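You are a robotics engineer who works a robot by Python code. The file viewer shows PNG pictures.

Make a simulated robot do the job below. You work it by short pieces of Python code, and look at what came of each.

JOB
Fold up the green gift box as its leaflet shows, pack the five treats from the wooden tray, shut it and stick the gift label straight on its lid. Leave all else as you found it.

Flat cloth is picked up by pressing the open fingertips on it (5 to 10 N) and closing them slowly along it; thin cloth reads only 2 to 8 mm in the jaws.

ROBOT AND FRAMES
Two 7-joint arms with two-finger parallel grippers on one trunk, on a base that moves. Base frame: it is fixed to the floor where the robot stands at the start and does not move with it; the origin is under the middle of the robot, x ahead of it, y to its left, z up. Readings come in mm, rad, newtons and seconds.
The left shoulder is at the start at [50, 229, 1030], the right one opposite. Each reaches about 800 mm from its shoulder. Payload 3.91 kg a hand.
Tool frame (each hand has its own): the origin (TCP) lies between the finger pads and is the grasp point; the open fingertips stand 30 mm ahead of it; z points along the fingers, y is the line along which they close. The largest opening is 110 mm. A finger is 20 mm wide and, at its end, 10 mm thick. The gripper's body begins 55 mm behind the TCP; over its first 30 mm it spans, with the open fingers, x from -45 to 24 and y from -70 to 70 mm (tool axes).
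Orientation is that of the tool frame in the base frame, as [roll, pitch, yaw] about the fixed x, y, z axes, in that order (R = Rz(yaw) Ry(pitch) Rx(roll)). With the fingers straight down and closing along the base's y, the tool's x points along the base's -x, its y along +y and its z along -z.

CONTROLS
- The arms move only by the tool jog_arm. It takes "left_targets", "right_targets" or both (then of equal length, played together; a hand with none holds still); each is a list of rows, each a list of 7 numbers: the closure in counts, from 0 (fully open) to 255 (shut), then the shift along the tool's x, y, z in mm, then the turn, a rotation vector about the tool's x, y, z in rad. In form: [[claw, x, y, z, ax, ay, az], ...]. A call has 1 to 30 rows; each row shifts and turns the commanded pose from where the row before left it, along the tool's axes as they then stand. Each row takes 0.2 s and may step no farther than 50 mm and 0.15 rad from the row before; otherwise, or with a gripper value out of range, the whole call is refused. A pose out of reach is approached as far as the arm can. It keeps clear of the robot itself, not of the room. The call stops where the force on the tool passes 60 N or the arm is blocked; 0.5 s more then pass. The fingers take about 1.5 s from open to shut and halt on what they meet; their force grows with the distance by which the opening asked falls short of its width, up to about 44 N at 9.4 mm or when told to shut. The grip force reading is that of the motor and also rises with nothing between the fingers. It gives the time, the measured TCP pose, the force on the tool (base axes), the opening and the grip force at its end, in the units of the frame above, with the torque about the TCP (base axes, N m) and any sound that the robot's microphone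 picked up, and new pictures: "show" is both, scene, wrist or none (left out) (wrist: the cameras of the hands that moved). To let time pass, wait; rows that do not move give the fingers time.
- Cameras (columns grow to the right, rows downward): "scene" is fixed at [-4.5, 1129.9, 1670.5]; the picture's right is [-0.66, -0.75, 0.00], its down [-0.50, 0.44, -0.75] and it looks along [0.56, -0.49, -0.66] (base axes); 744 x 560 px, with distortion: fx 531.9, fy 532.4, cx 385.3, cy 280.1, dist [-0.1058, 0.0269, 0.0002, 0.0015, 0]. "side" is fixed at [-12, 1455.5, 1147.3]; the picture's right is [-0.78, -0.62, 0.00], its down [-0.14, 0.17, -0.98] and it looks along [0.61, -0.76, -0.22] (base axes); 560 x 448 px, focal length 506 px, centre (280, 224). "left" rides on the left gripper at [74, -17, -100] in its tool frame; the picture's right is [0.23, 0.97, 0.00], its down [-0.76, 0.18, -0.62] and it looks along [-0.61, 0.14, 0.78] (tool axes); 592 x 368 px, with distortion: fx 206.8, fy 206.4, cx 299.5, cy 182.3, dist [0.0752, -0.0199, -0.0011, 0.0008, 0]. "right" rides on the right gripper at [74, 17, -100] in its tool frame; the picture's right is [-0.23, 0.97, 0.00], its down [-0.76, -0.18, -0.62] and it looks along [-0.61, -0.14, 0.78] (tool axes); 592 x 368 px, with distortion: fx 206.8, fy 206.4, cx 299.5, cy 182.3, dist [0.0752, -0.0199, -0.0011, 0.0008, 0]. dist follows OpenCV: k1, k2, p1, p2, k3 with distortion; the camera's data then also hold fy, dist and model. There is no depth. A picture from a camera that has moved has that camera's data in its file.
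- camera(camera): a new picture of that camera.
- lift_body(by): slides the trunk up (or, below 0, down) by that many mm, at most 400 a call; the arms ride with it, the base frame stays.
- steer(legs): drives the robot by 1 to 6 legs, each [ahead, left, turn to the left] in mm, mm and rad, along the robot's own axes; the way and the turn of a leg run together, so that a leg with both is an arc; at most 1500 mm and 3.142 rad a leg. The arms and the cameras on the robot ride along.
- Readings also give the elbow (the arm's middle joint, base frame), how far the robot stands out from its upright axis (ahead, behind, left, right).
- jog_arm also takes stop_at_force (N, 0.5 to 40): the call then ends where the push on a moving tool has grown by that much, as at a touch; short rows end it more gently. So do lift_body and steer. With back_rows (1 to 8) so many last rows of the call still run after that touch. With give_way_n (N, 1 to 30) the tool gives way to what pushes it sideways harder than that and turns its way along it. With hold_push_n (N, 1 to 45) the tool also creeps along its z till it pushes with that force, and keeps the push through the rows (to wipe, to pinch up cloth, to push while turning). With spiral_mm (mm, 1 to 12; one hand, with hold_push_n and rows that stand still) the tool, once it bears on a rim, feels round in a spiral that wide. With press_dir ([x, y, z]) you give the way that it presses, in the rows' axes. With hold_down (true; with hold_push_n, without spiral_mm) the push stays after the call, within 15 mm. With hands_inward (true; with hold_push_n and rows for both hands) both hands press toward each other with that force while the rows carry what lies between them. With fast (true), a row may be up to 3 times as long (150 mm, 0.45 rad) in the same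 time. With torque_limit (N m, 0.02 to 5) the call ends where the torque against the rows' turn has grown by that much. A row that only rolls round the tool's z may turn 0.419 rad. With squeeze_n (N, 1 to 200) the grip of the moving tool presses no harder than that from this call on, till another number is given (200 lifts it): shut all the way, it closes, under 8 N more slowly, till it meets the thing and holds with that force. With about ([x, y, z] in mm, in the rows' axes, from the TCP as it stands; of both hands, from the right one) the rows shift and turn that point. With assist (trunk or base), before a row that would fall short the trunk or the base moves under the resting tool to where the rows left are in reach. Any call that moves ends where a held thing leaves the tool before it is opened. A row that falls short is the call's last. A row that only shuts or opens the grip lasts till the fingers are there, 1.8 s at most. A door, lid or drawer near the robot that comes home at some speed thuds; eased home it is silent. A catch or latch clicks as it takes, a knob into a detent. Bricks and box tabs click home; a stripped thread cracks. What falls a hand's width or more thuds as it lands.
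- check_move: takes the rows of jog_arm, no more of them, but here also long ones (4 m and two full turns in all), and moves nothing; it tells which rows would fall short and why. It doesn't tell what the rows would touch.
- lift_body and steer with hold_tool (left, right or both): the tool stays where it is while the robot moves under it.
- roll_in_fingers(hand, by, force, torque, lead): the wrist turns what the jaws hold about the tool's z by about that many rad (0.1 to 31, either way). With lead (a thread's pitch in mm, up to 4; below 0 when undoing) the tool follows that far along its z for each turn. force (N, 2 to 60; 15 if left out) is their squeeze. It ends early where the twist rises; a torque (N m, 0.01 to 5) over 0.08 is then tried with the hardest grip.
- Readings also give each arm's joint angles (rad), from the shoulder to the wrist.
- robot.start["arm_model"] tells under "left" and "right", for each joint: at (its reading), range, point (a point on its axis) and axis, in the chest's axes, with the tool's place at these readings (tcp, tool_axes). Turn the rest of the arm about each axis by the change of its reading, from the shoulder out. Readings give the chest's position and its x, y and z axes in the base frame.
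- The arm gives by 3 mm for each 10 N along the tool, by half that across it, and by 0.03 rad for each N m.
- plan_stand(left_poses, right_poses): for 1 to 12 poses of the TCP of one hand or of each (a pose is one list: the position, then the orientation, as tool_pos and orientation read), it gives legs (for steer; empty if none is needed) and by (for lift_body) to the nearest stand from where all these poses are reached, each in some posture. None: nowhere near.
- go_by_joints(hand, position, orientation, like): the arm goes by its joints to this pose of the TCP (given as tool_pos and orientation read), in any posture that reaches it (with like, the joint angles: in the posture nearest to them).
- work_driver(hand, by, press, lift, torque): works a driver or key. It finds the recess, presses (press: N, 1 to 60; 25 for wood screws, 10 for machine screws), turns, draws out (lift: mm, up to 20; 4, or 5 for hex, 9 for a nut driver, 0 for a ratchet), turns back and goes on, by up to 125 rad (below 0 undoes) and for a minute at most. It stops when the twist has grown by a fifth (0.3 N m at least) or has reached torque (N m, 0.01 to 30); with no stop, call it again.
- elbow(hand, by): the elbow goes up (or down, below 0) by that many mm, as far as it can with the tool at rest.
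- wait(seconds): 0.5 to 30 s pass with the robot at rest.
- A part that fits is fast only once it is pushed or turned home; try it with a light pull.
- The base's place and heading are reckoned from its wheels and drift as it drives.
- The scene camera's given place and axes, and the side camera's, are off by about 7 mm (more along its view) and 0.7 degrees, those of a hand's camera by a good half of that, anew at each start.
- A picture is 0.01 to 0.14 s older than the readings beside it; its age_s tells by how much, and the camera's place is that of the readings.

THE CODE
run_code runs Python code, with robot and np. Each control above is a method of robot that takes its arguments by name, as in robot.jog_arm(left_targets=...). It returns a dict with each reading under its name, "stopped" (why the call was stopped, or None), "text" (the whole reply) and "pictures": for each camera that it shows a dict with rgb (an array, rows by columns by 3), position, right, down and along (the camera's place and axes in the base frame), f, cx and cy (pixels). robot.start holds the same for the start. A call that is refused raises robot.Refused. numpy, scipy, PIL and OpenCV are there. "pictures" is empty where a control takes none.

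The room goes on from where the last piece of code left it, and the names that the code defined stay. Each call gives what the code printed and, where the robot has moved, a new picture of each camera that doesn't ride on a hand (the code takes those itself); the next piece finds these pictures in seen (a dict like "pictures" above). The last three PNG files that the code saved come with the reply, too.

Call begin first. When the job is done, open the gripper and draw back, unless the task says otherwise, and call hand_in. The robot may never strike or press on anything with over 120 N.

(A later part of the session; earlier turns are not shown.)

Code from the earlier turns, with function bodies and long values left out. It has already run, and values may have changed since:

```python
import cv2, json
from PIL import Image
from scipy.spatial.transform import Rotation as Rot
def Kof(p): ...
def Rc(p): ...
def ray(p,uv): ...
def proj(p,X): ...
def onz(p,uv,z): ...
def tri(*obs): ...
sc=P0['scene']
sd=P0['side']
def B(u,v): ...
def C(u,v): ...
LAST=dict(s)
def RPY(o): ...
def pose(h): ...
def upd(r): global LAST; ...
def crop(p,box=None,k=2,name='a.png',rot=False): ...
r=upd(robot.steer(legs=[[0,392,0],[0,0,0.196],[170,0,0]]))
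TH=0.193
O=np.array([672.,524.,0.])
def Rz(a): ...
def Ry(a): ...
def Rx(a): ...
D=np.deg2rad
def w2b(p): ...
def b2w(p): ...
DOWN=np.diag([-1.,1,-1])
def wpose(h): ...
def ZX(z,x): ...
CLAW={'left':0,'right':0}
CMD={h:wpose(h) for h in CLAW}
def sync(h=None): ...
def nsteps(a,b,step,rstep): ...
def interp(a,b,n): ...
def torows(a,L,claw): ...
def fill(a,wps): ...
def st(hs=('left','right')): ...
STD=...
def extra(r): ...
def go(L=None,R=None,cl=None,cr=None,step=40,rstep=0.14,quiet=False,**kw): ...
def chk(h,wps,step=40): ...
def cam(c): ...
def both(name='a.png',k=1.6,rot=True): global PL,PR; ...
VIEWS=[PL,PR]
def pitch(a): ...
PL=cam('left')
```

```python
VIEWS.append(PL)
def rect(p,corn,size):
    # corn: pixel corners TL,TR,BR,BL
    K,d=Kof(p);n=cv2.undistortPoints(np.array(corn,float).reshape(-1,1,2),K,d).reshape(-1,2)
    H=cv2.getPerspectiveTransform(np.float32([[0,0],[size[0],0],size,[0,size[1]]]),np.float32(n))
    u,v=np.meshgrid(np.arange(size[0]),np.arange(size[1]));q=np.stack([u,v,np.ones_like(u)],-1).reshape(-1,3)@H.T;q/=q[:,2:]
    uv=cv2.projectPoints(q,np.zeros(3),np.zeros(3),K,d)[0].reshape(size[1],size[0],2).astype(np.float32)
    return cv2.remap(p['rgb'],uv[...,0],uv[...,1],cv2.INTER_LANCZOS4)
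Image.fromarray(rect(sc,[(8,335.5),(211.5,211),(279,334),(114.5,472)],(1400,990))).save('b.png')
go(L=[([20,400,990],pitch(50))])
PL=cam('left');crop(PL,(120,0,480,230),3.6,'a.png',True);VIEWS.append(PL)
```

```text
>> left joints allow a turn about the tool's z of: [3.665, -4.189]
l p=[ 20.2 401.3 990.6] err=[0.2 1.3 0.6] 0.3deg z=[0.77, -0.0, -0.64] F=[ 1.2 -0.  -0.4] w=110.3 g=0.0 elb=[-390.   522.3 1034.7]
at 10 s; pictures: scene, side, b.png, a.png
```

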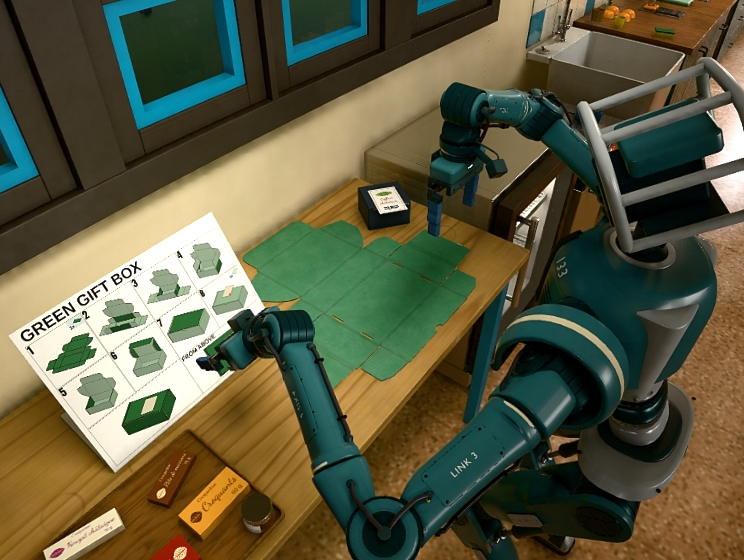

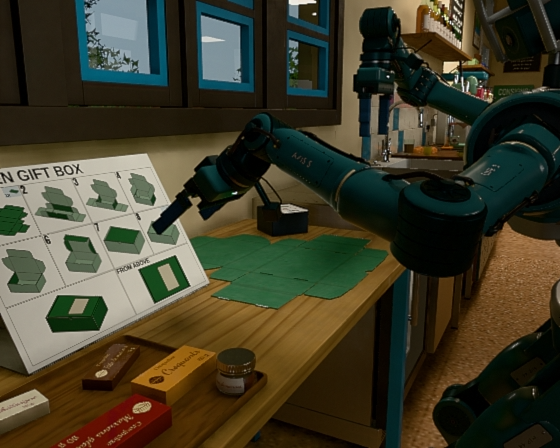

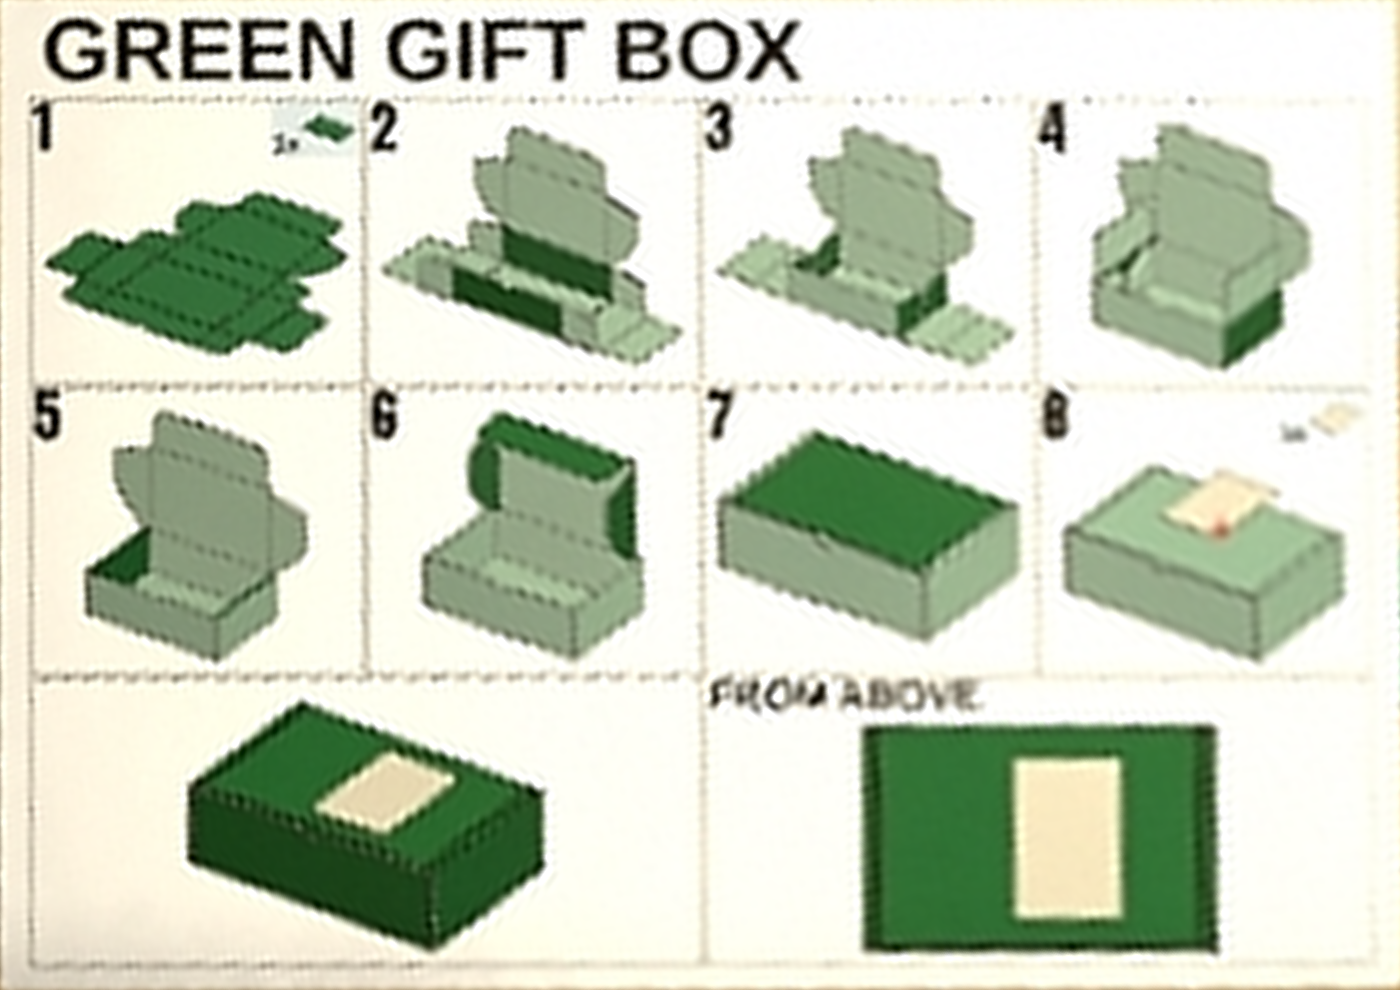

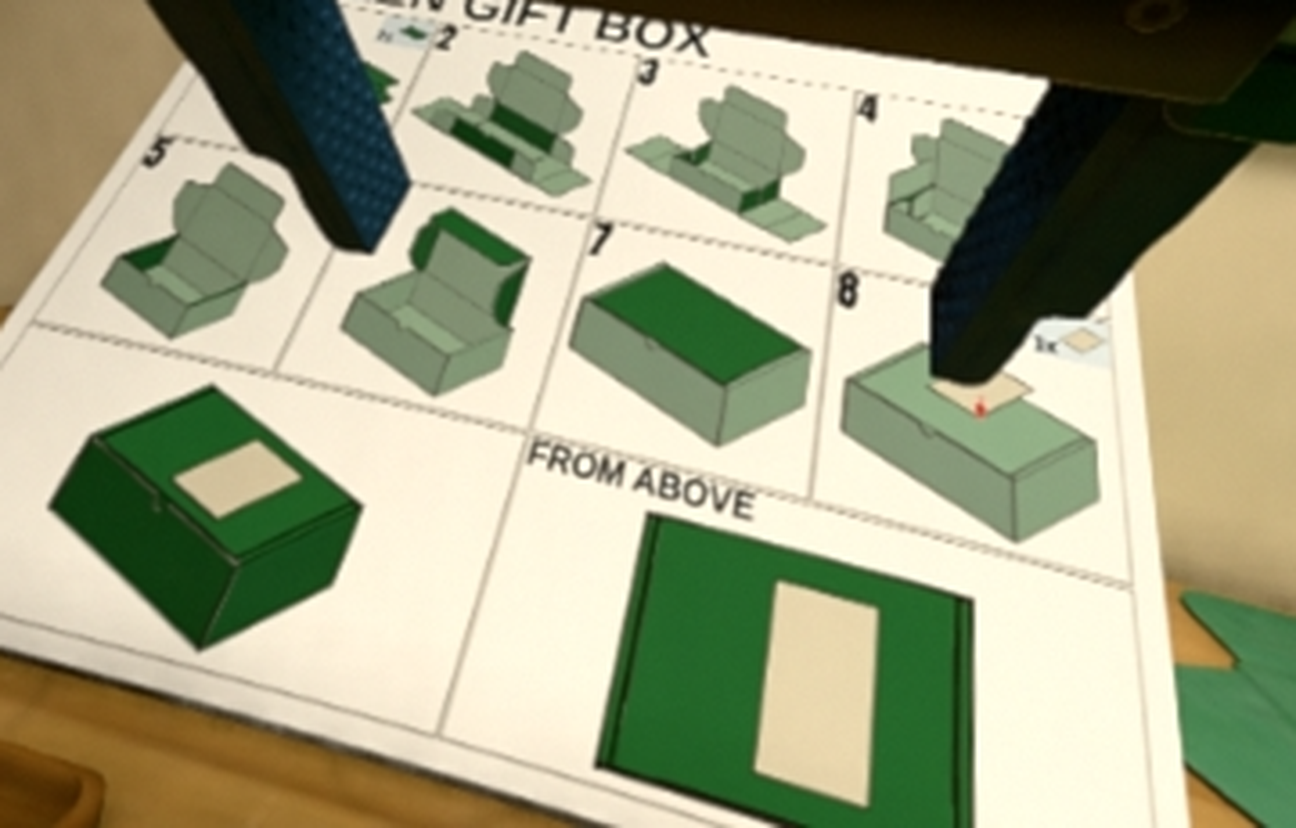

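```python
def ortho(p,z,xr=(-230,420),yr=(-440,400),k=1.5,grid=50,name=None):
    xs=np.arange(xr[1],xr[0],-1/k);ys=np.arange(yr[1],yr[0],-1/k)
    Y,X=np.meshgrid(ys,xs);Pw=np.stack([X,Y,np.full_like(X,z)],-1).reshape(-1,3);Pb=w2b(Pw)
    c=(Pb-p['position'])@Rc(p);ok=(c[:,2]>1)&(np.hypot(c[:,0],c[:,1])<1.75*c[:,2])
    uv=proj(p,Pb);uv[~ok]=-100
    uv=uv.reshape(len(xs),len(ys),2).astype(np.float32)
    im=cv2.remap(p['rgb'],uv[...,0],uv[...,1],cv2.INTER_CUBIC)
    if grid:
        ov=im.copy()
        for x in range(int(np.ceil(xr[0]/grid))*grid,int(xr[1])+1,grid):
            v=int(round((xr[1]-x)*k));cv2.line(ov,(0,v),(im.shape[1],v),(255,255,255),1)
        for y in range(int(np.ceil(yr[0]/grid))*grid,int(yr[1])+1,grid):
            u=int(round((yr[1]-y)*k));cv2.line(ov,(u,0),(u,im.shape[0]),(255,255,255),1)
        im=cv2.addWeighted(im,.8,ov,.2,0)
        for x in range(int(np.ceil(xr[0]/grid))*grid,int(xr[1])+1,grid):
            cv2.putText(im,str(x),(2,int(round((xr[1]-x)*k))-2),0,.4,(255,255,0),1)
        for y in range(int(np.ceil(yr[0]/grid))*grid,int(yr[1])+1,grid):
            cv2.putText(im,str(y),(int(round((yr[1]-y)*k))+2,12),0,.4,(255,255,0),1)
    if name: Image.fromarray(im).save(name)
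    return im
go(L=[([-100,350,1060],pitch(15)),([-130,130,1000],pitch(0))],R=[([-150,-150,1080],DOWN),([-130,-130,1000],pitch(0))])
both('a.png');VIEWS+=[PL,PR]
ortho(PL,800,name='b.png');ortho(PR,800,name='c.png');
```

```text
>> left joints allow a turn about the tool's z of: [4.363, -1.571]
  >> right joints allow a turn about the tool's z of: [5.236, -1.222]
l p=[-129.1  128.4  999.9] err=[ 0.9 -1.6 -0.1] 0.4deg z=[0.01, 0.0, -1.0] F=[-0.1 -0.4 -0.8] w=110.3 g=0.0 elb=[-211.8  409.4 1121.9]
r p=[-131.5 -129.3 1000.2] err=[-1.5  0.7  0.2] 0.2deg z=[0.0, 0.0, -1.0] F=[0.6 0.4 0.7] w=110.0 g=0.0 elb=[-220.9 -412.5 1158. ]
at 13 s; pictures: scene, side, a.png, b.png, c.png
```

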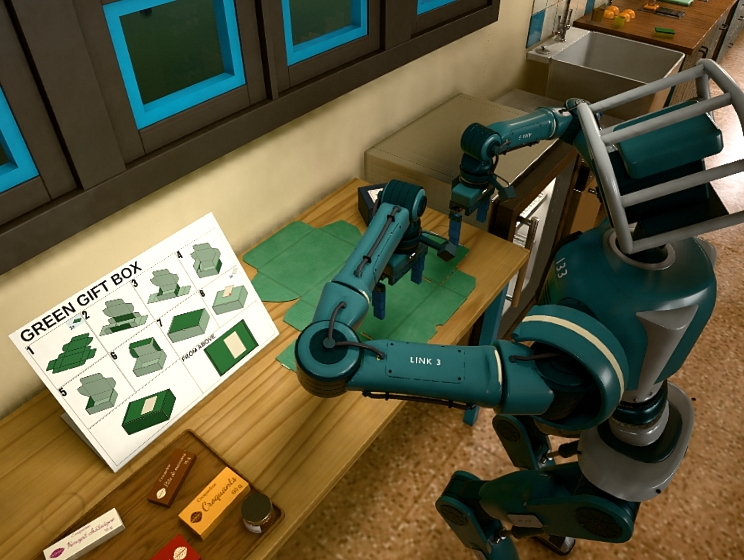

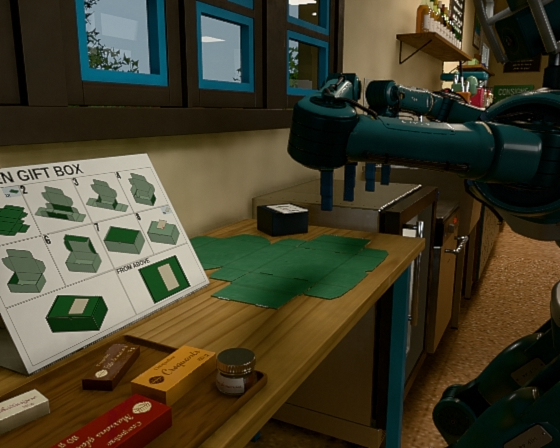

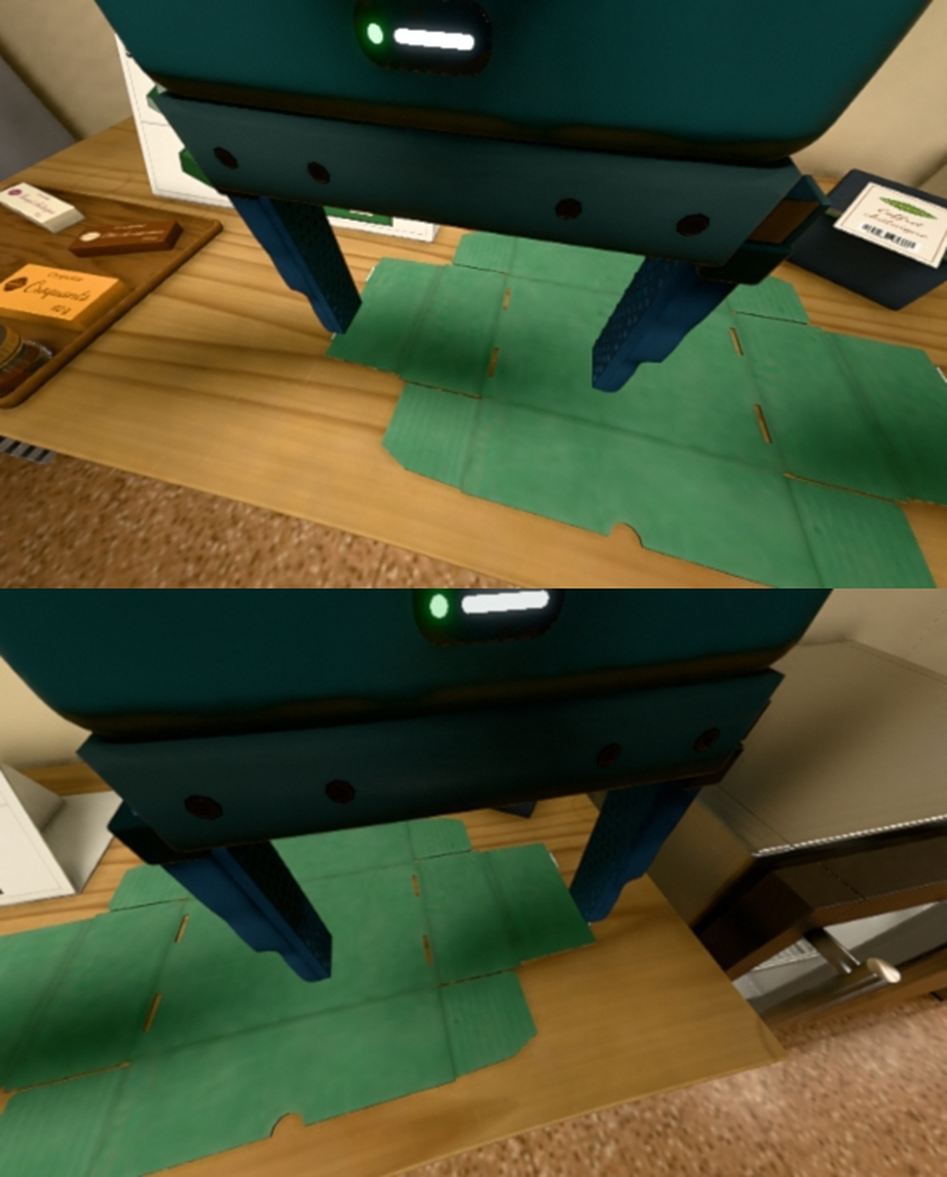

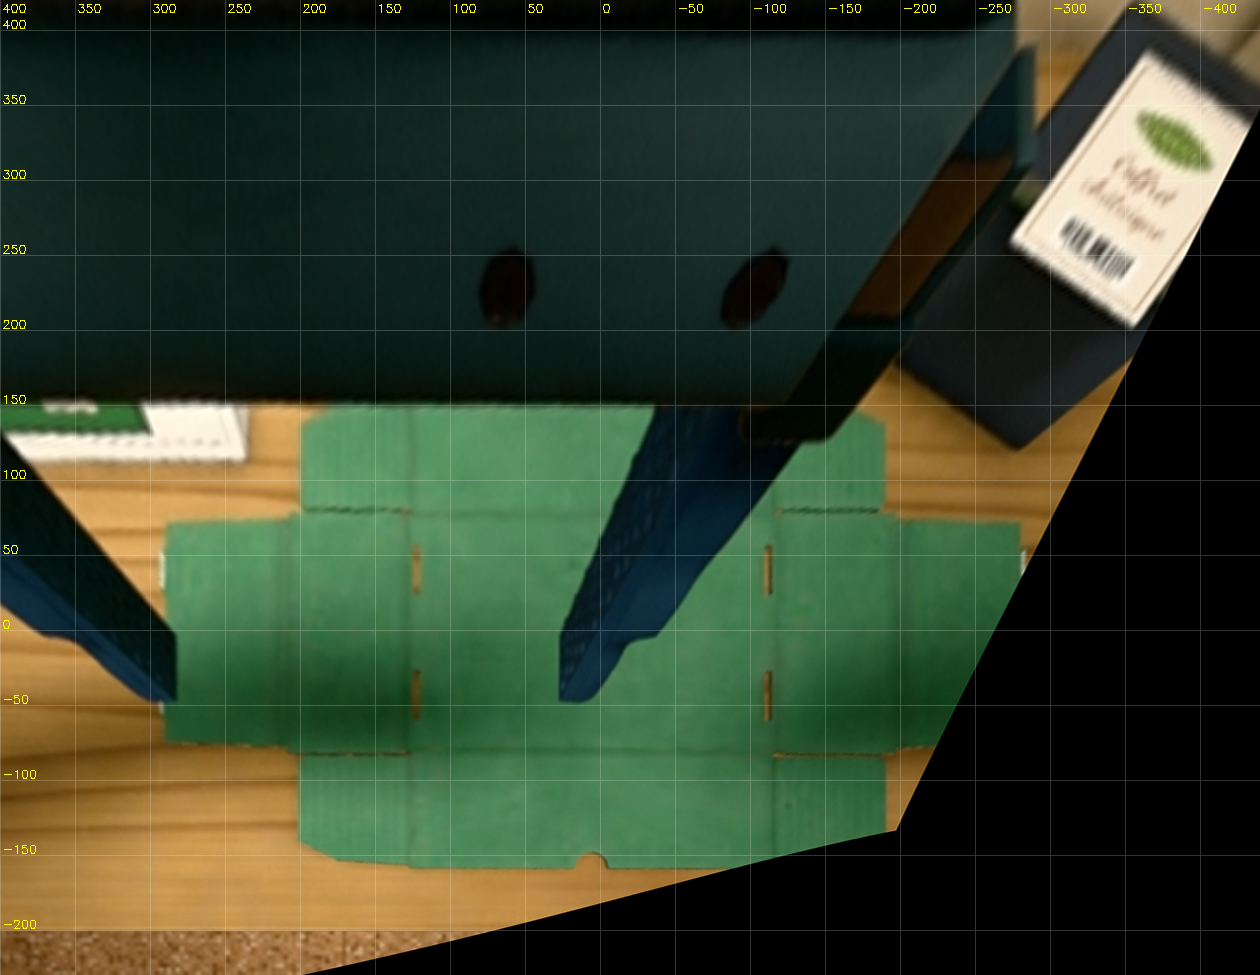

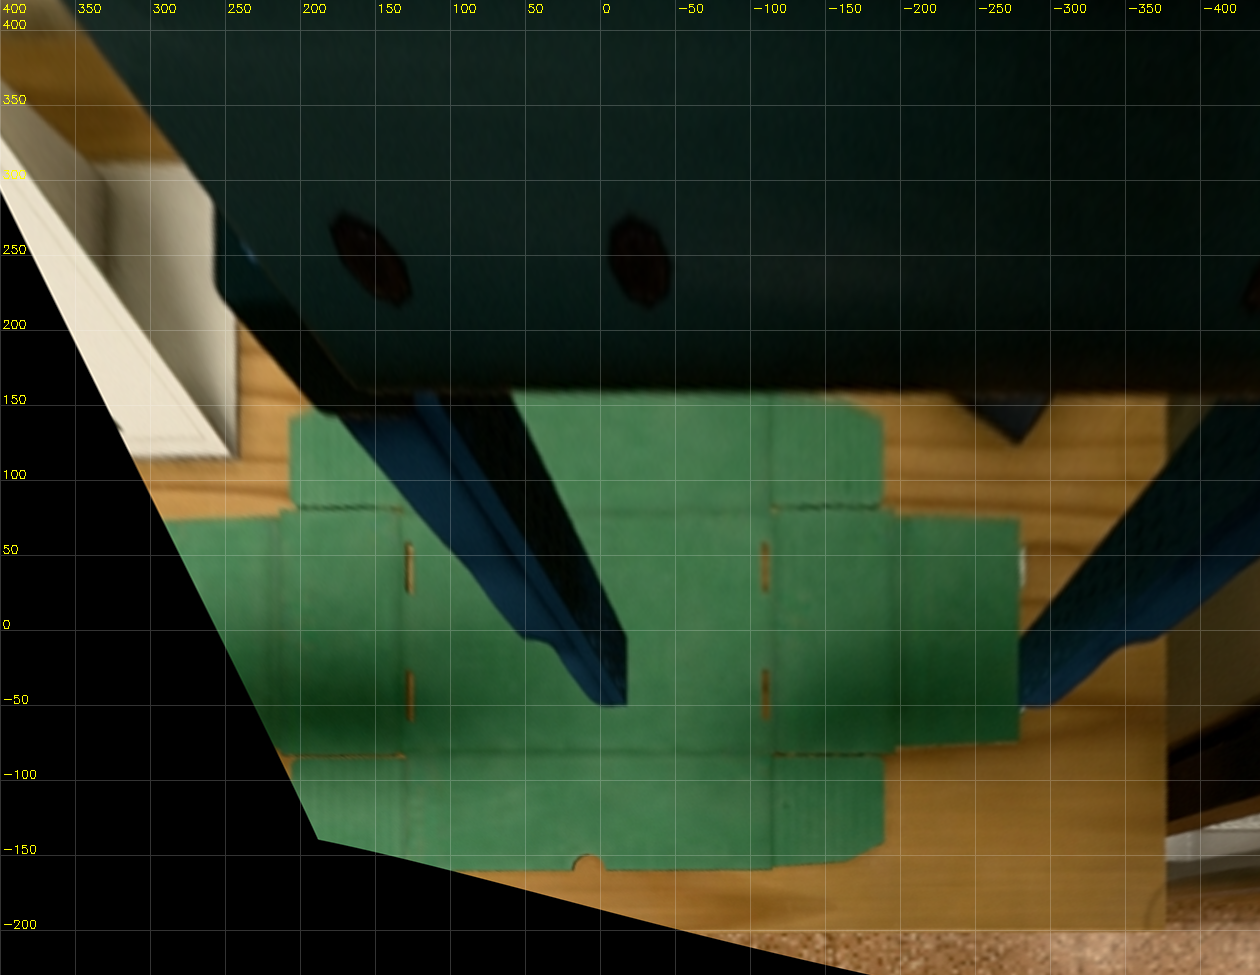

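```python
go(L=[([-30,60,960],DOWN)],R=[([-130,-200,1000],DOWN)]);
PL=cam('left');VIEWS.append(PL);PR=cam('right');VIEWS.append(PR)
go(L=[([-10,20,900],DOWN)],cl=255)
go(L=[[-10,20,850]])
r=go(L=[[-10,20,815]],step=2,stop_at_force=3)
print(r['text'])
PL=cam('left');crop(PL,(120,0,480,230),3,'a.png',True)
```

```text
>> left joints allow a turn about the tool's z of: [4.014, -1.745]
  >> right joints allow a turn about the tool's z of: [5.061, -1.047]
l p=[-30.6  61.7 960.9] err=[-0.6  1.7  0.9] 0.3deg z=[0.0, -0.0, -1.0] F=[-0.3  0.5  0. ] w=110.3 g=0.1 elb=[-164.1  322.8 1109.5]
r p=[-131.2 -201.4 1000.4] err=[-1.2 -1.4  0.4] 0.2deg z=[0.0, 0.0, -1.0] F=[-0.4  0.9  0. ] w=110.0 g=0.0 elb=[-267.3 -466.6 1144.9]
  >> left joints allow a turn about the tool's z of: [4.014, -1.92]
l p=[ -9.5  20.4 902.1] err=[0.5 0.4 2.1] 0.1deg z=[0.0, -0.0, -1.0] F=[-0.2  0.   0.2] w=44.8 g=0.0 elb=[-151.8  284.3 1081.5]
  >> left joints allow a turn about the tool's z of: [4.014, -1.92]
l p=[ -8.9  21.6 850.6] err=[1.1 1.6 0.6] 0.1deg z=[0.0, -0.0, -1.0] F=[0.  0.7 0.5] w=0.0 g=31.4 elb=[-154.5  286.6 1058.4]
  >> left joints allow a turn about the tool's z of: [4.014, -1.92]
  >> stopped in row 12 (left hand): the force on the tool changed by as much as was asked; the commanded pose now lies on the row's line, as far along as the tool got
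l p=[ -9.6  19.1 833.8] err=[0. 0. 0.] 0.0deg z=[0.0, -0.0, -1.0] F=[-0.4  0.8  0.5] w=0.0 g=31.4 elb=[-157.   281.4 1051.5]
t: 18.8
left_tool_pos: [658.9, 540.9, 833.8]
left_orientation: [-3.141, 0.001, -2.948]
left_contact_force: [-0.5, 0.7, 0.5]
left_torque: [0.01, -0.01, -0.02]
left_width: 0.0
left_grasp_force: 31.4
left_joint angles: [1.44, 0.248, -1.592, 1.36, 1.457, -1.492, 1.131]
left_elbow: [463.9, 770.1, 1051.5]
right_tool_pos: [582.0, 301.0, 1000.3]
right_orientation: [3.139, 0.003, -2.95]
right_contact_force: [0.0, -0.4, -0.7]
right_torque: [0.01, -0.02, 0.0]
right_width: 110.0
right_grasp_force: 0.1
right_joint angles: [1.85, 0.909, -1.552, 2.059, -1.307, 1.698, -1.981]
right_elbow: [496.7, 16.6, 1146.9]
left joints allow a turn about the tool's z of: [4.014, -1.92]
trunk travel left (down, up): [-309.0, 194.0]
robot x, y, heading: [170.7, 425.8, 0.183]
stands out: [547.0, 295.0, 346.0, 520.0]
chest position: [171.4, 424.5, 1087.7]
chest axes: [[0.9835, 0.1809, 0.0001], [-0.1809, 0.9835, 0.0], [-0.0001, 0.0, 1.0]]
stopped in row 12 (left hand): the force on the tool changed by as much as was asked; the commanded pose now lies on the row's line, as far along as the tool got
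at 19 s; pictures: scene, side, a.png
```

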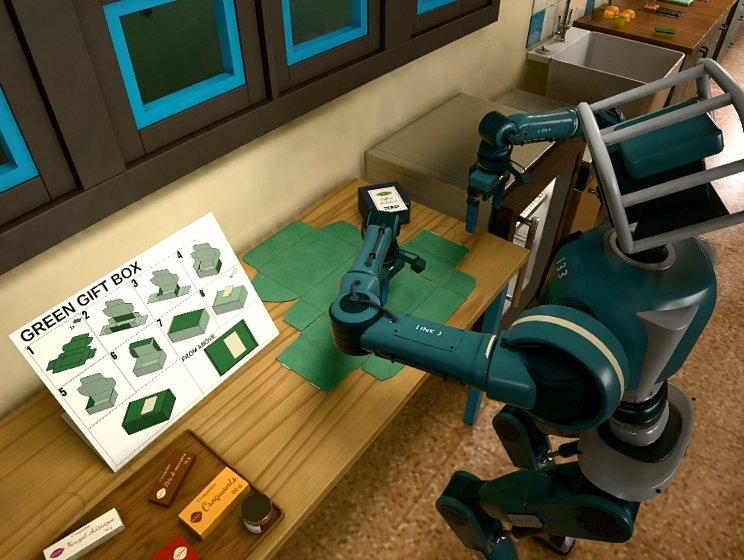

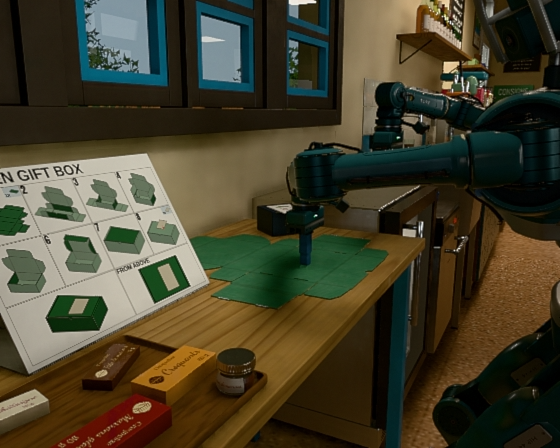

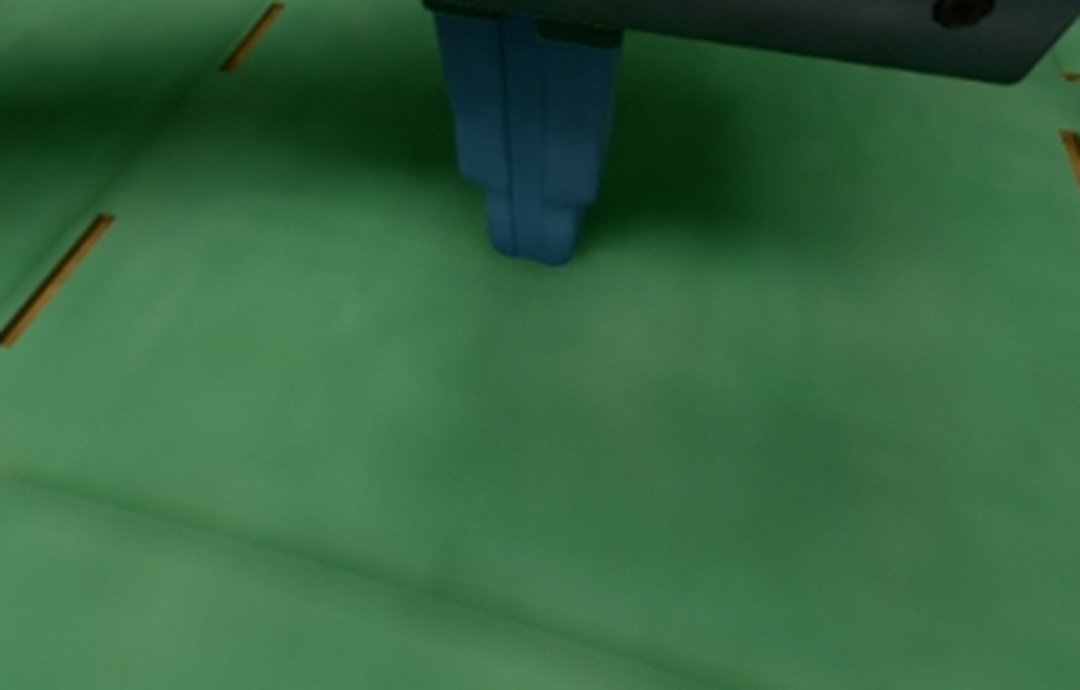

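```python
def ori(yaw=0,pit=0,rol=0):
    # yaw about z; fingers lean to +x (of the yawed frame) by pit, to +y by rol
    return Rz(D(yaw))@Rx(D(rol))@Ry(-D(pit))@DOWN
CAL={'left':[],'right':[]}
def shot(h):
    robot.wait(seconds=0.5);r=upd(robot.camera(camera=h));p=r['pictures'][h];return p
go(L=[[-10,20,900]],quiet=True)
for p,R in [([-50,30,900],ori(0,0)),([-20,80,930],ori(-45,0)),([0,80,900],ori(-85,0)),([-40,0,940],ori(30,-10)),([0,60,960],ori(0,25)),([60,100,960],ori(-20,35))]:
    go(L=[(p,R)],R=[([-180,-330,1020],DOWN)],cr=255);CAL['left'].append(shot('left'))
go(L=[([-180,330,1020],DOWN)],quiet=True)
for p,R in [([-50,-30,900],ori(0,0)),([-20,-80,930],ori(45,0)),([0,-80,900],ori(85,0)),([-40,0,940],ori(-30,-10)),([0,-60,960],ori(0,25)),([60,-100,980],ori(20,35))]:
    go(R=[(p,R)]);CAL['right'].append(shot('right'))
for h,n in(('left','a.png'),('right','b.png')):
    ims=[ortho(p,803,(-220,420),(-320,320),0.75,0) for p in CAL[h]]
    Image.fromarray(np.vstack([np.hstack(ims[:3]),np.hstack(ims[3:])])).save(n)
```

```text
>> left joints allow a turn about the tool's z of: [4.014, -1.92]
  >> left joints allow a turn about the tool's z of: [4.189, -1.745]
  >> right joints allow a turn about the tool's z of: [5.236, -0.698]
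l p=[-51.4  31.9 898.7] err=[-1.4  1.9 -1.3] 0.3deg z=[0.0, -0.0, -1.0] F=[ 0.3 -0.2 -0.4] w=0.0 g=30.9 elb=[-159.9  311.5 1078.8]
r p=[-182.7 -331.9 1018.2] err=[-2.7 -1.9 -1.8] 0.3deg z=[0.0, 0.01, -1.0] F=[-0.1  0.4 -0.7] w=20.5 g=0.0 elb=[-389.1 -530.2 1117.6]
  >> left joints allow a turn about the tool's z of: [3.316, -2.618]
  >> right joints allow a turn about the tool's z of: [5.236, -0.698]
l p=[-20.5  79.4 928.4] err=[-0.5 -0.6 -1.6] 0.3deg z=[0.01, 0.0, -1.0] F=[ 0.3 -0.7  0. ] w=0.0 g=30.7 elb=[-170.6  340.8 1095.3]
r p=[-182.5 -331.5 1018. ] err=[-2.5 -1.5 -2. ] 0.3deg z=[-0.0, 0.0, -1.0] F=[ 0.2  0.8 -0.3] w=0.0 g=34.3 elb=[-385.  -529.8 1118.1]
  >> left joints allow a turn about the tool's z of: [2.443, -3.316]
  >> right joints allow a turn about the tool's z of: [5.236, -0.698]
l p=[ -1.2  79.2 899.2] err=[-1.2 -0.8 -0.8] 0.3deg z=[0.0, -0.0, -1.0] F=[ 0.9  0.  -0.6] w=0.0 g=30.7 elb=[-168.   329.4 1079.2]
r p=[-183.3 -331.3 1019.5] err=[-3.3 -1.3 -0.5] 0.3deg z=[-0.0, 0.0, -1.0] F=[-0.6  0.   0.7] w=0.0 g=34.2 elb=[-387.  -533.  1114.6]
  >> left joints allow a turn about the tool's z of: [4.712, -1.396]
  >> right joints allow a turn about the tool's z of: [5.236, -0.698]
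l p=[-41.2   0.2 937.8] err=[-1.2  0.2 -2.2] 0.3deg z=[-0.15, -0.09, -0.98] F=[0.3 0.  0.2] w=0.0 g=30.6 elb=[-155.3  277.2 1092.3]
r p=[-183.2 -331.3 1019.4] err=[-3.2 -1.3 -0.6] 0.3deg z=[-0.0, 0.0, -1.0] F=[-0.1 -0.2 -0.1] w=0.0 g=34.2 elb=[-390.  -527.6 1117.2]
  >> left joints allow a turn about the tool's z of: [4.363, -1.745]
  >> right joints allow a turn about the tool's z of: [5.236, -0.698]
l p=[  0.   59.6 960. ] err=[ 0.  -0.4  0. ] 0.2deg z=[0.42, -0.0, -0.91] F=[ 0.3  0.5 -0.5] w=0.0 g=31.2 elb=[-175.3  346.7 1128.8]
r p=[-183.2 -331.3 1019.4] err=[-3.2 -1.3 -0.6] 0.3deg z=[-0.0, 0.0, -1.0] F=[-0.1 -0.3  0.7] w=0.0 g=34.1 elb=[-390.6 -531.4 1124.6]
  >> left joints allow a turn about the tool's z of: [3.84, -2.269]
  >> right joints allow a turn about the tool's z of: [5.236, -0.698]
l p=[ 59.1 100.8 959.4] err=[-0.9  0.8 -0.6] 0.4deg z=[0.54, -0.2, -0.82] F=[ 0.1 -0.1 -0.5] w=0.0 g=30.7 elb=[-200.   396.5 1113.4]
r p=[-183.3 -331.5 1019.3] err=[-3.3 -1.5 -0.7] 0.3deg z=[-0.0, 0.0, -1.0] F=[0.6 0.3 0.8] w=0.0 g=34.1 elb=[-388.1 -530.8 1122.9]
  >> left joints allow a turn about the tool's z of: [3.84, -2.094]
  >> right joints allow a turn about the tool's z of: [4.887, -1.047]
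r p=[-49.2 -28.8 900.5] err=[0.8 1.2 0.5] 0.2deg z=[0.0, 0.0, -1.0] F=[-0.2 -0.4  0. ] w=0.0 g=33.7 elb=[-162.4 -308.7 1106.9]
  >> right joints allow a turn about the tool's z of: [6.109, -0.175]
r p=[-21.4 -81.6 931.9] err=[-1.4 -1.6  1.9] 0.3deg z=[0.0, 0.0, -1.0] F=[ 0.1 -0.2 -0.8] w=0.0 g=33.8 elb=[-175.4 -340.3 1117.1]
  >> right hand out of reach, approached as far as the arm can: row 2 (row 2: joint 7 at its end (1 is at the shoulder); short by 6.0 mm and 0.105 rad)
  >> right joints allow a turn about the tool's z of: [6.283, 0.0]
r p=[-15.7 -81.9 924. ] err=[-15.7  -1.9  24. ] 30.1deg z=[-0.0, 0.0, -1.0] F=[-0.4  0.5  0.6] w=0.0 g=33.9 elb=[-172.8 -339.3 1112.4]
  >> right joints allow a turn about the tool's z of: [4.538, -1.92]
r p=[-11.    7.8 963.8] err=[29.   7.8 23.8] 30.0deg z=[-0.09, 0.15, -0.98] F=[ 0.3 -0.2 -0.5] w=0.0 g=33.3 elb=[-158.  -273.8 1131.8]
  >> right joints allow a turn about the tool's z of: [4.363, -1.571]
r p=[ -6.1 -64.3 984.1] err=[-6.1 -4.3 24.1] 30.3deg z=[0.37, -0.21, -0.91] F=[-0.7  0.5  0.2] w=0.0 g=34.3 elb=[-180.2 -304.8 1187.7]
  >> right joints allow a turn about the tool's z of: [5.061, -1.396]
r p=[  24.6 -128.8 1004.1] err=[-35.4 -28.8  24.1] 30.1deg z=[0.57, -0.1, -0.82] F=[ 0.5  0.2 -0.8] w=0.0 g=33.9 elb=[-211.1 -381.8 1193.3]
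at 49 s; pictures: scene, side, a.png, b.png
```

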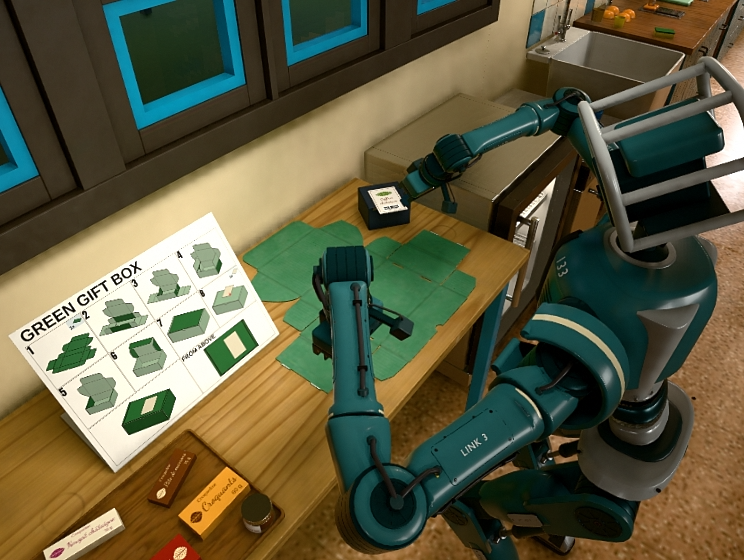

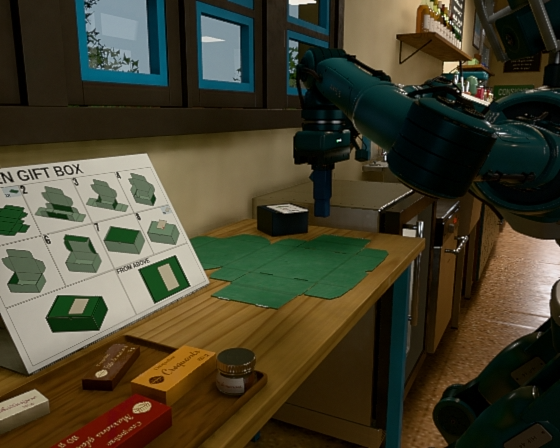

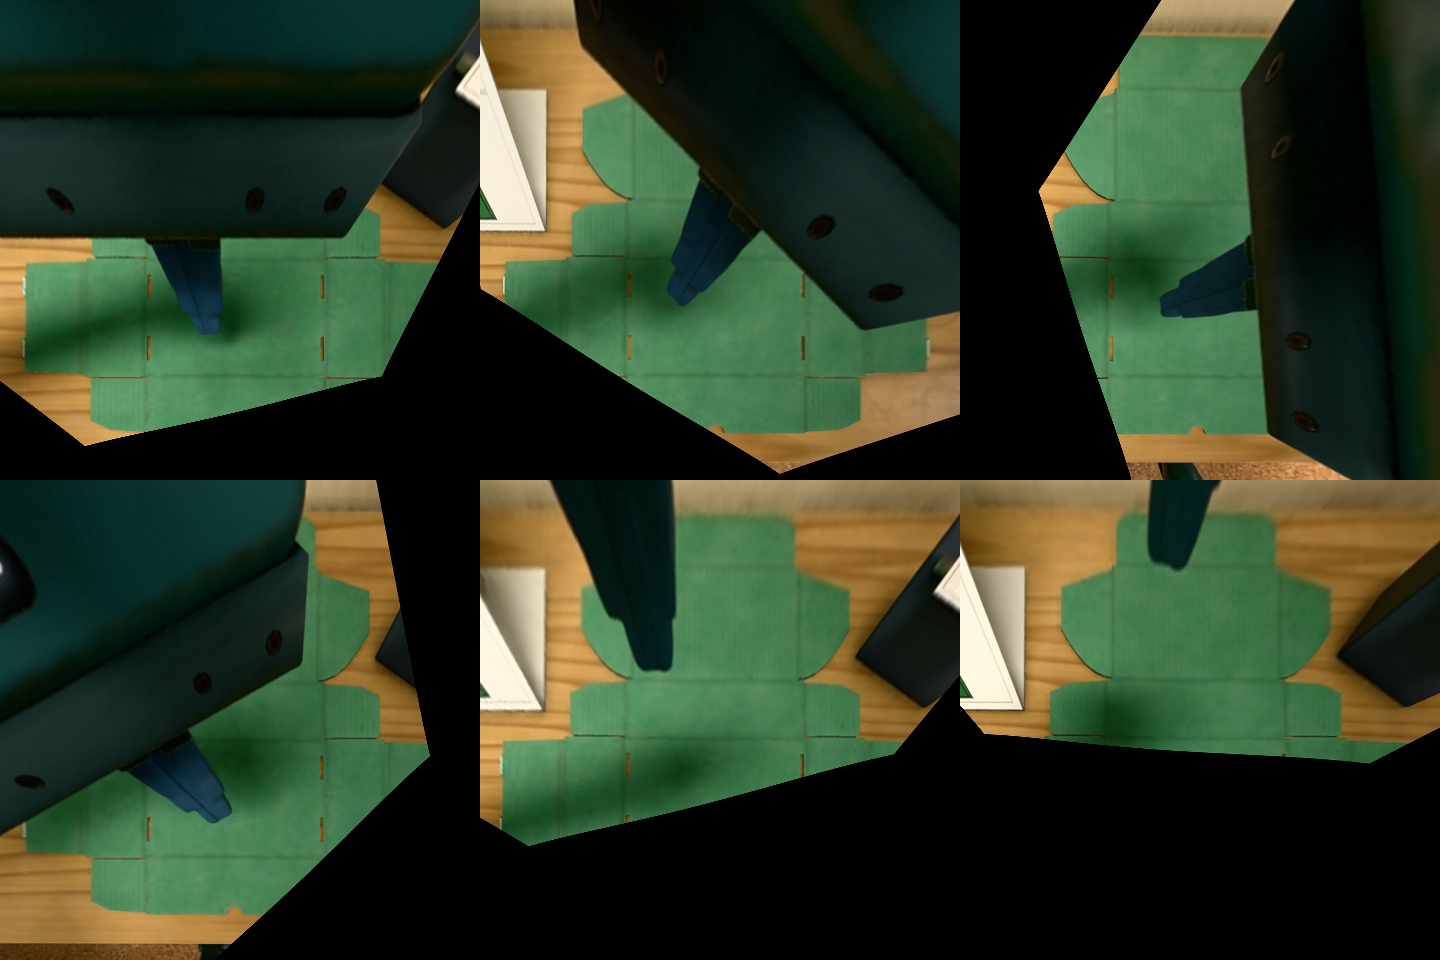

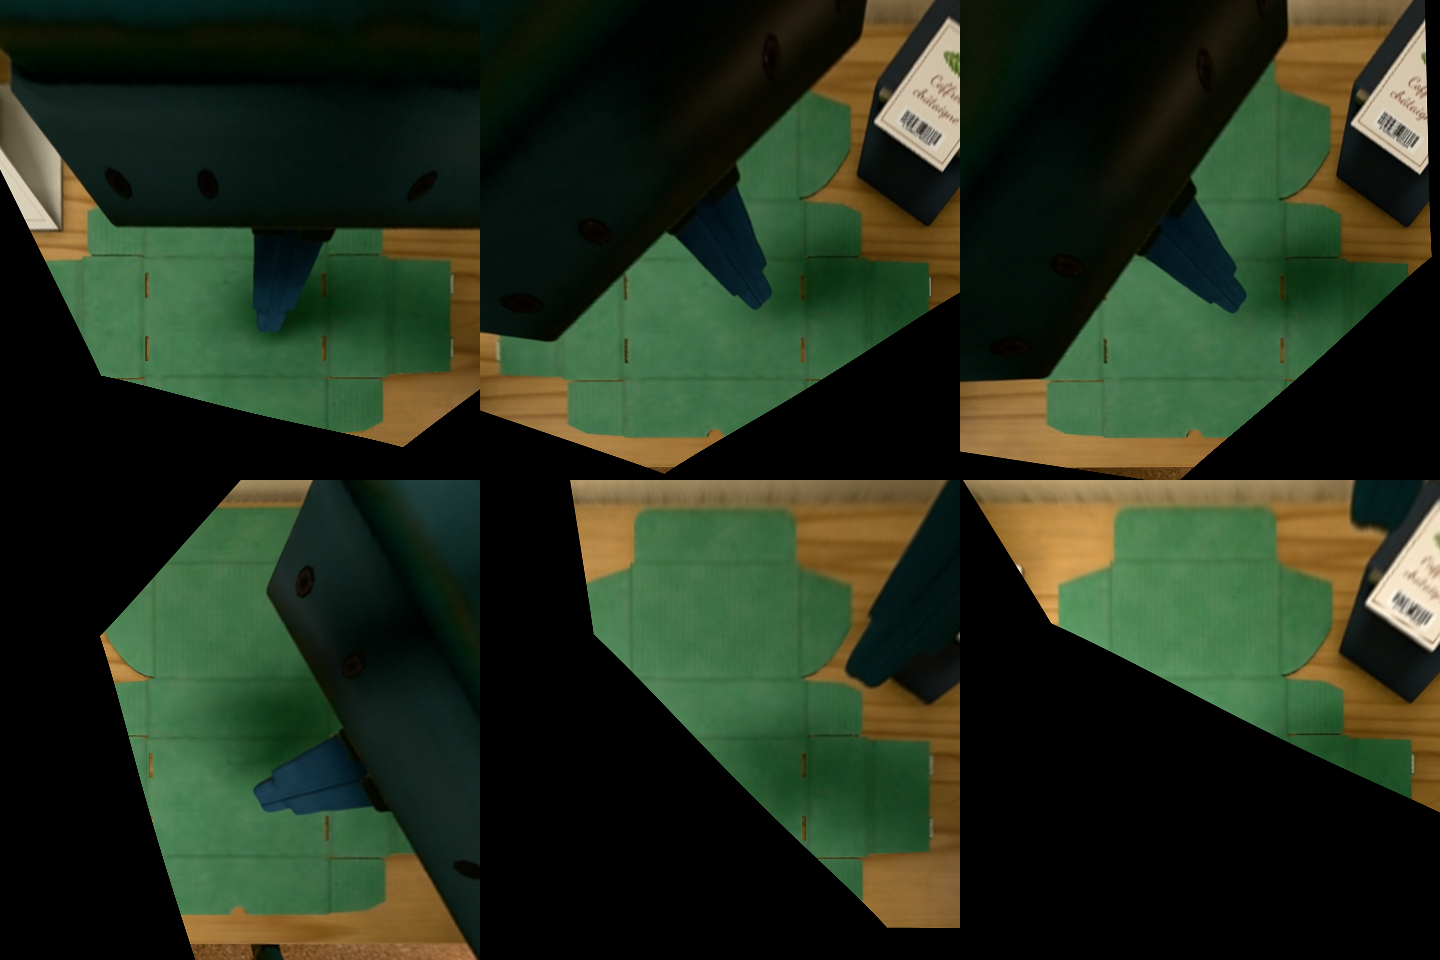

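```python
sync()
class Short(Exception): pass
def extra(r):
    for l in r['text'].split('\n'):
        k=l.split(':')[0]
        if k in STD and k!='stopped': continue
        if 'joints allow a turn' in k: continue
        if any(k==h+'_'+n for h in CLAW for n in('tool_pos','orientation','contact_force','torque','width','grasp_force','joint angles','elbow')): continue
        print('  >>',l)
def run(path,quiet=False,ok_stop=False,**kw):
    N=len(next(iter(path.values())))
    for i in range(0,N,30):
        a={h+'_targets':torows(CMD[h],path[h][i:i+30],CLAW[h]) for h in path}
        r=upd(robot.jog_arm(**a,**kw)); extra(r)
        for h in path: CMD[h]=path[h][i:i+30][-1]
        bad='out of reach' in r['text'] or 'short by' in r['text']
        if r['stopped'] or bad:
            for h in path: sync(h)
            if bad or not(ok_stop or 'stop_at_force' in kw):
                st(list(path)); raise Short(r['stopped'] or 'reach')
            break
        if 'hold_push_n' in kw or 'give_way_n' in kw:
            for h in path: sync(h)
    if not quiet: st(list(path))
    return r
def go(L=None,R=None,cl=None,cr=None,step=40,rstep=0.14,**kw):
    hs={h:w for h,w in(('left',L),('right',R)) if w is not None}
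    if cl is not None: CLAW['left']=cl
    if cr is not None: CLAW['right']=cr
    W={h:fill(CMD[h],w) for h,w in hs.items()}
    n=max(len(w) for w in W.values())
    for h in W: W[h]+= [W[h][-1]]*(n-len(W[h]))
    path={h:[] for h in W};cur={h:CMD[h] for h in W}
    for i in range(n):
        m=max(nsteps(cur[h],W[h][i],step,rstep) for h in W)
        for h in W: path[h]+=interp(cur[h],W[h][i],m);cur[h]=W[h][i]
    return run(path,**kw)
FE=np.array([(40,122),(-43,122),(40,-112),(-43,-112),(-153,6),(72,290),(-74,290),(72,-280),(-74,-280),(78,203),(-82,203),(78,-192),(-82,-192),(156,122),(156,-110),(305,113),(305,-103),(285,185),(285,-173),(-145,198),(-145,-187),(140,197),(140,-186)],float)
def patch(p,c,half,k=2,z=803):
    im=ortho(p,z,(c[0]-half,c[0]+half),(c[1]-half,c[1]+half),k,0).astype(np.float32)
    R_,G_,B_=im[...,0],im[...,1],im[...,2];S=im.sum(2)+1
    g=(G_-R_)/S
    bad=(S<90)|((B_-R_)/S>0.16)|(S>620)
    return np.clip(g,-.1,.15),bad.mean()
ALL=[('left',p) for p in CAL['left']]+[('right',p) for p in CAL['right']]+[('left',VIEWS[4]),('right',VIEWS[5]),('left',VIEWS[6]),('right',VIEWS[7])]
OBS=[]
for j,c in enumerate(FE):
    cand=[]
    for i,(h,p) in enumerate(ALL):
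        g,b=patch(p,c,26)
        if b<0.04 and g.std()>0.012: cand.append((np.linalg.norm(w2b([*c,803])-p['position'])**2/(p['position'][2]-803),i,g))
    if len(cand)<2: continue
    cand.sort(key=lambda t:t[0]);T=cand[0][2][20:-20,20:-20]
    for _,i,g in cand:
        m=cv2.matchTemplate(g,T,cv2.TM_CCOEFF_NORMED);v,u=np.unravel_index(m.argmax(),m.shape)
        if m.max()<0.8 or min(u,v)==0 or max(u,v)==40: continue
        du=(m[v,u-1]-m[v,u+1])/(2*(m[v,u-1]-2*m[v,u]+m[v,u+1]));dv=(m[v-1,u]-m[v+1,u])/(2*(m[v-1,u]-2*m[v,u]+m[v+1,u]))
        q=[c[0]-(v+dv-20)/2,c[1]-(u+du-20)/2,803]
        OBS.append((i,j,proj(ALL[i][1],w2b(q))[0]))
print(len(OBS),np.bincount([o[0] for o in OBS]),np.bincount([o[1] for o in OBS]))
from scipy.optimize import least_squares
def corr(p,x):
    q=dict(p);R=Rc(p);q['position']=np.array(p['position'])+R@x[:3];R=R@Rot.from_rotvec(x[3:6]/1000).as_matrix()
    q['right'],q['down'],q['along']=R.T;return q
def res(x):
    cs=[corr(p,x[0:6] if h=='left' else x[6:12]) for h,p in ALL];F=x[12:].reshape(-1,2)
    r=[proj(cs[i],w2b([*F[j],803]))[0]-uv for i,j,uv in OBS]
    return np.concatenate([np.ravel(r),x[:12]/np.tile([4,4,4,8,8,8],2)*.4,(F-FE).ravel()*.01])
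x0=np.r_[np.zeros(12),FE.ravel()]
print('rms before',np.sqrt(np.mean(res(x0)[:2*len(OBS)]**2)))
sol=least_squares(res,x0,loss='soft_l1',f_scale=.5);print('after',np.sqrt(np.mean(sol.fun[:2*len(OBS)]**2)),sol.x[:12])
print(np.c_[FE,sol.x[12:].reshape(-1,2)])
```

```text
133 [10 11  4 12  9  9  8  8  8  4  9  7 11  8  9  6] [ 6 10  7  9  6  4  5  6  4  6  5 11  5  5  7  3  5  3  7  3  4  4  8]
rms before 1.7213854120029366
after 0.5519739658850156 [-1.7 -2.3 -3.9 -5.2  3.4 -2.4 -1.4 -0.7  0.9  4.  -1.2  0.5]
[[  40.   122.    38.8  124.7]
 [ -43.   122.   -45.1  124.3]
 [  40.  -112.    40.  -115.3]
 [ -43.  -112.   -42.7 -114.1]
 [-153.     6.  -155.4    3.5]
 [  72.   290.    69.3  292.5]
 [ -74.   290.   -76.7  289.5]
 [  72.  -280.    71.3 -281.1]
 [ -74.  -280.   -75.4 -280.8]
 [  78.   203.    75.5  204.6]
 [ -82.   203.   -84.5  203.2]
 [  78.  -192.    72.9 -190.2]
 [ -82.  -192.   -84.  -193. ]
 [ 156.   122.   155.9  124.6]
 [ 156.  -110.   154.9 -111.7]
 [ 305.   113.   304.4  113.3]
 [ 305.  -103.   308.5 -104.9]
 [ 285.   185.   284.3  185.6]
 [ 285.  -173.   282.4 -174.9]
 [-145.   198.  -147.8  196.8]
 [-145.  -187.  -146.8 -188.2]
 [ 140.   197.   136.1  196.4]
 [ 140.  -186.   139.  -187.9]]
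at 49 s; pictures: none, as the robot has not moved
```

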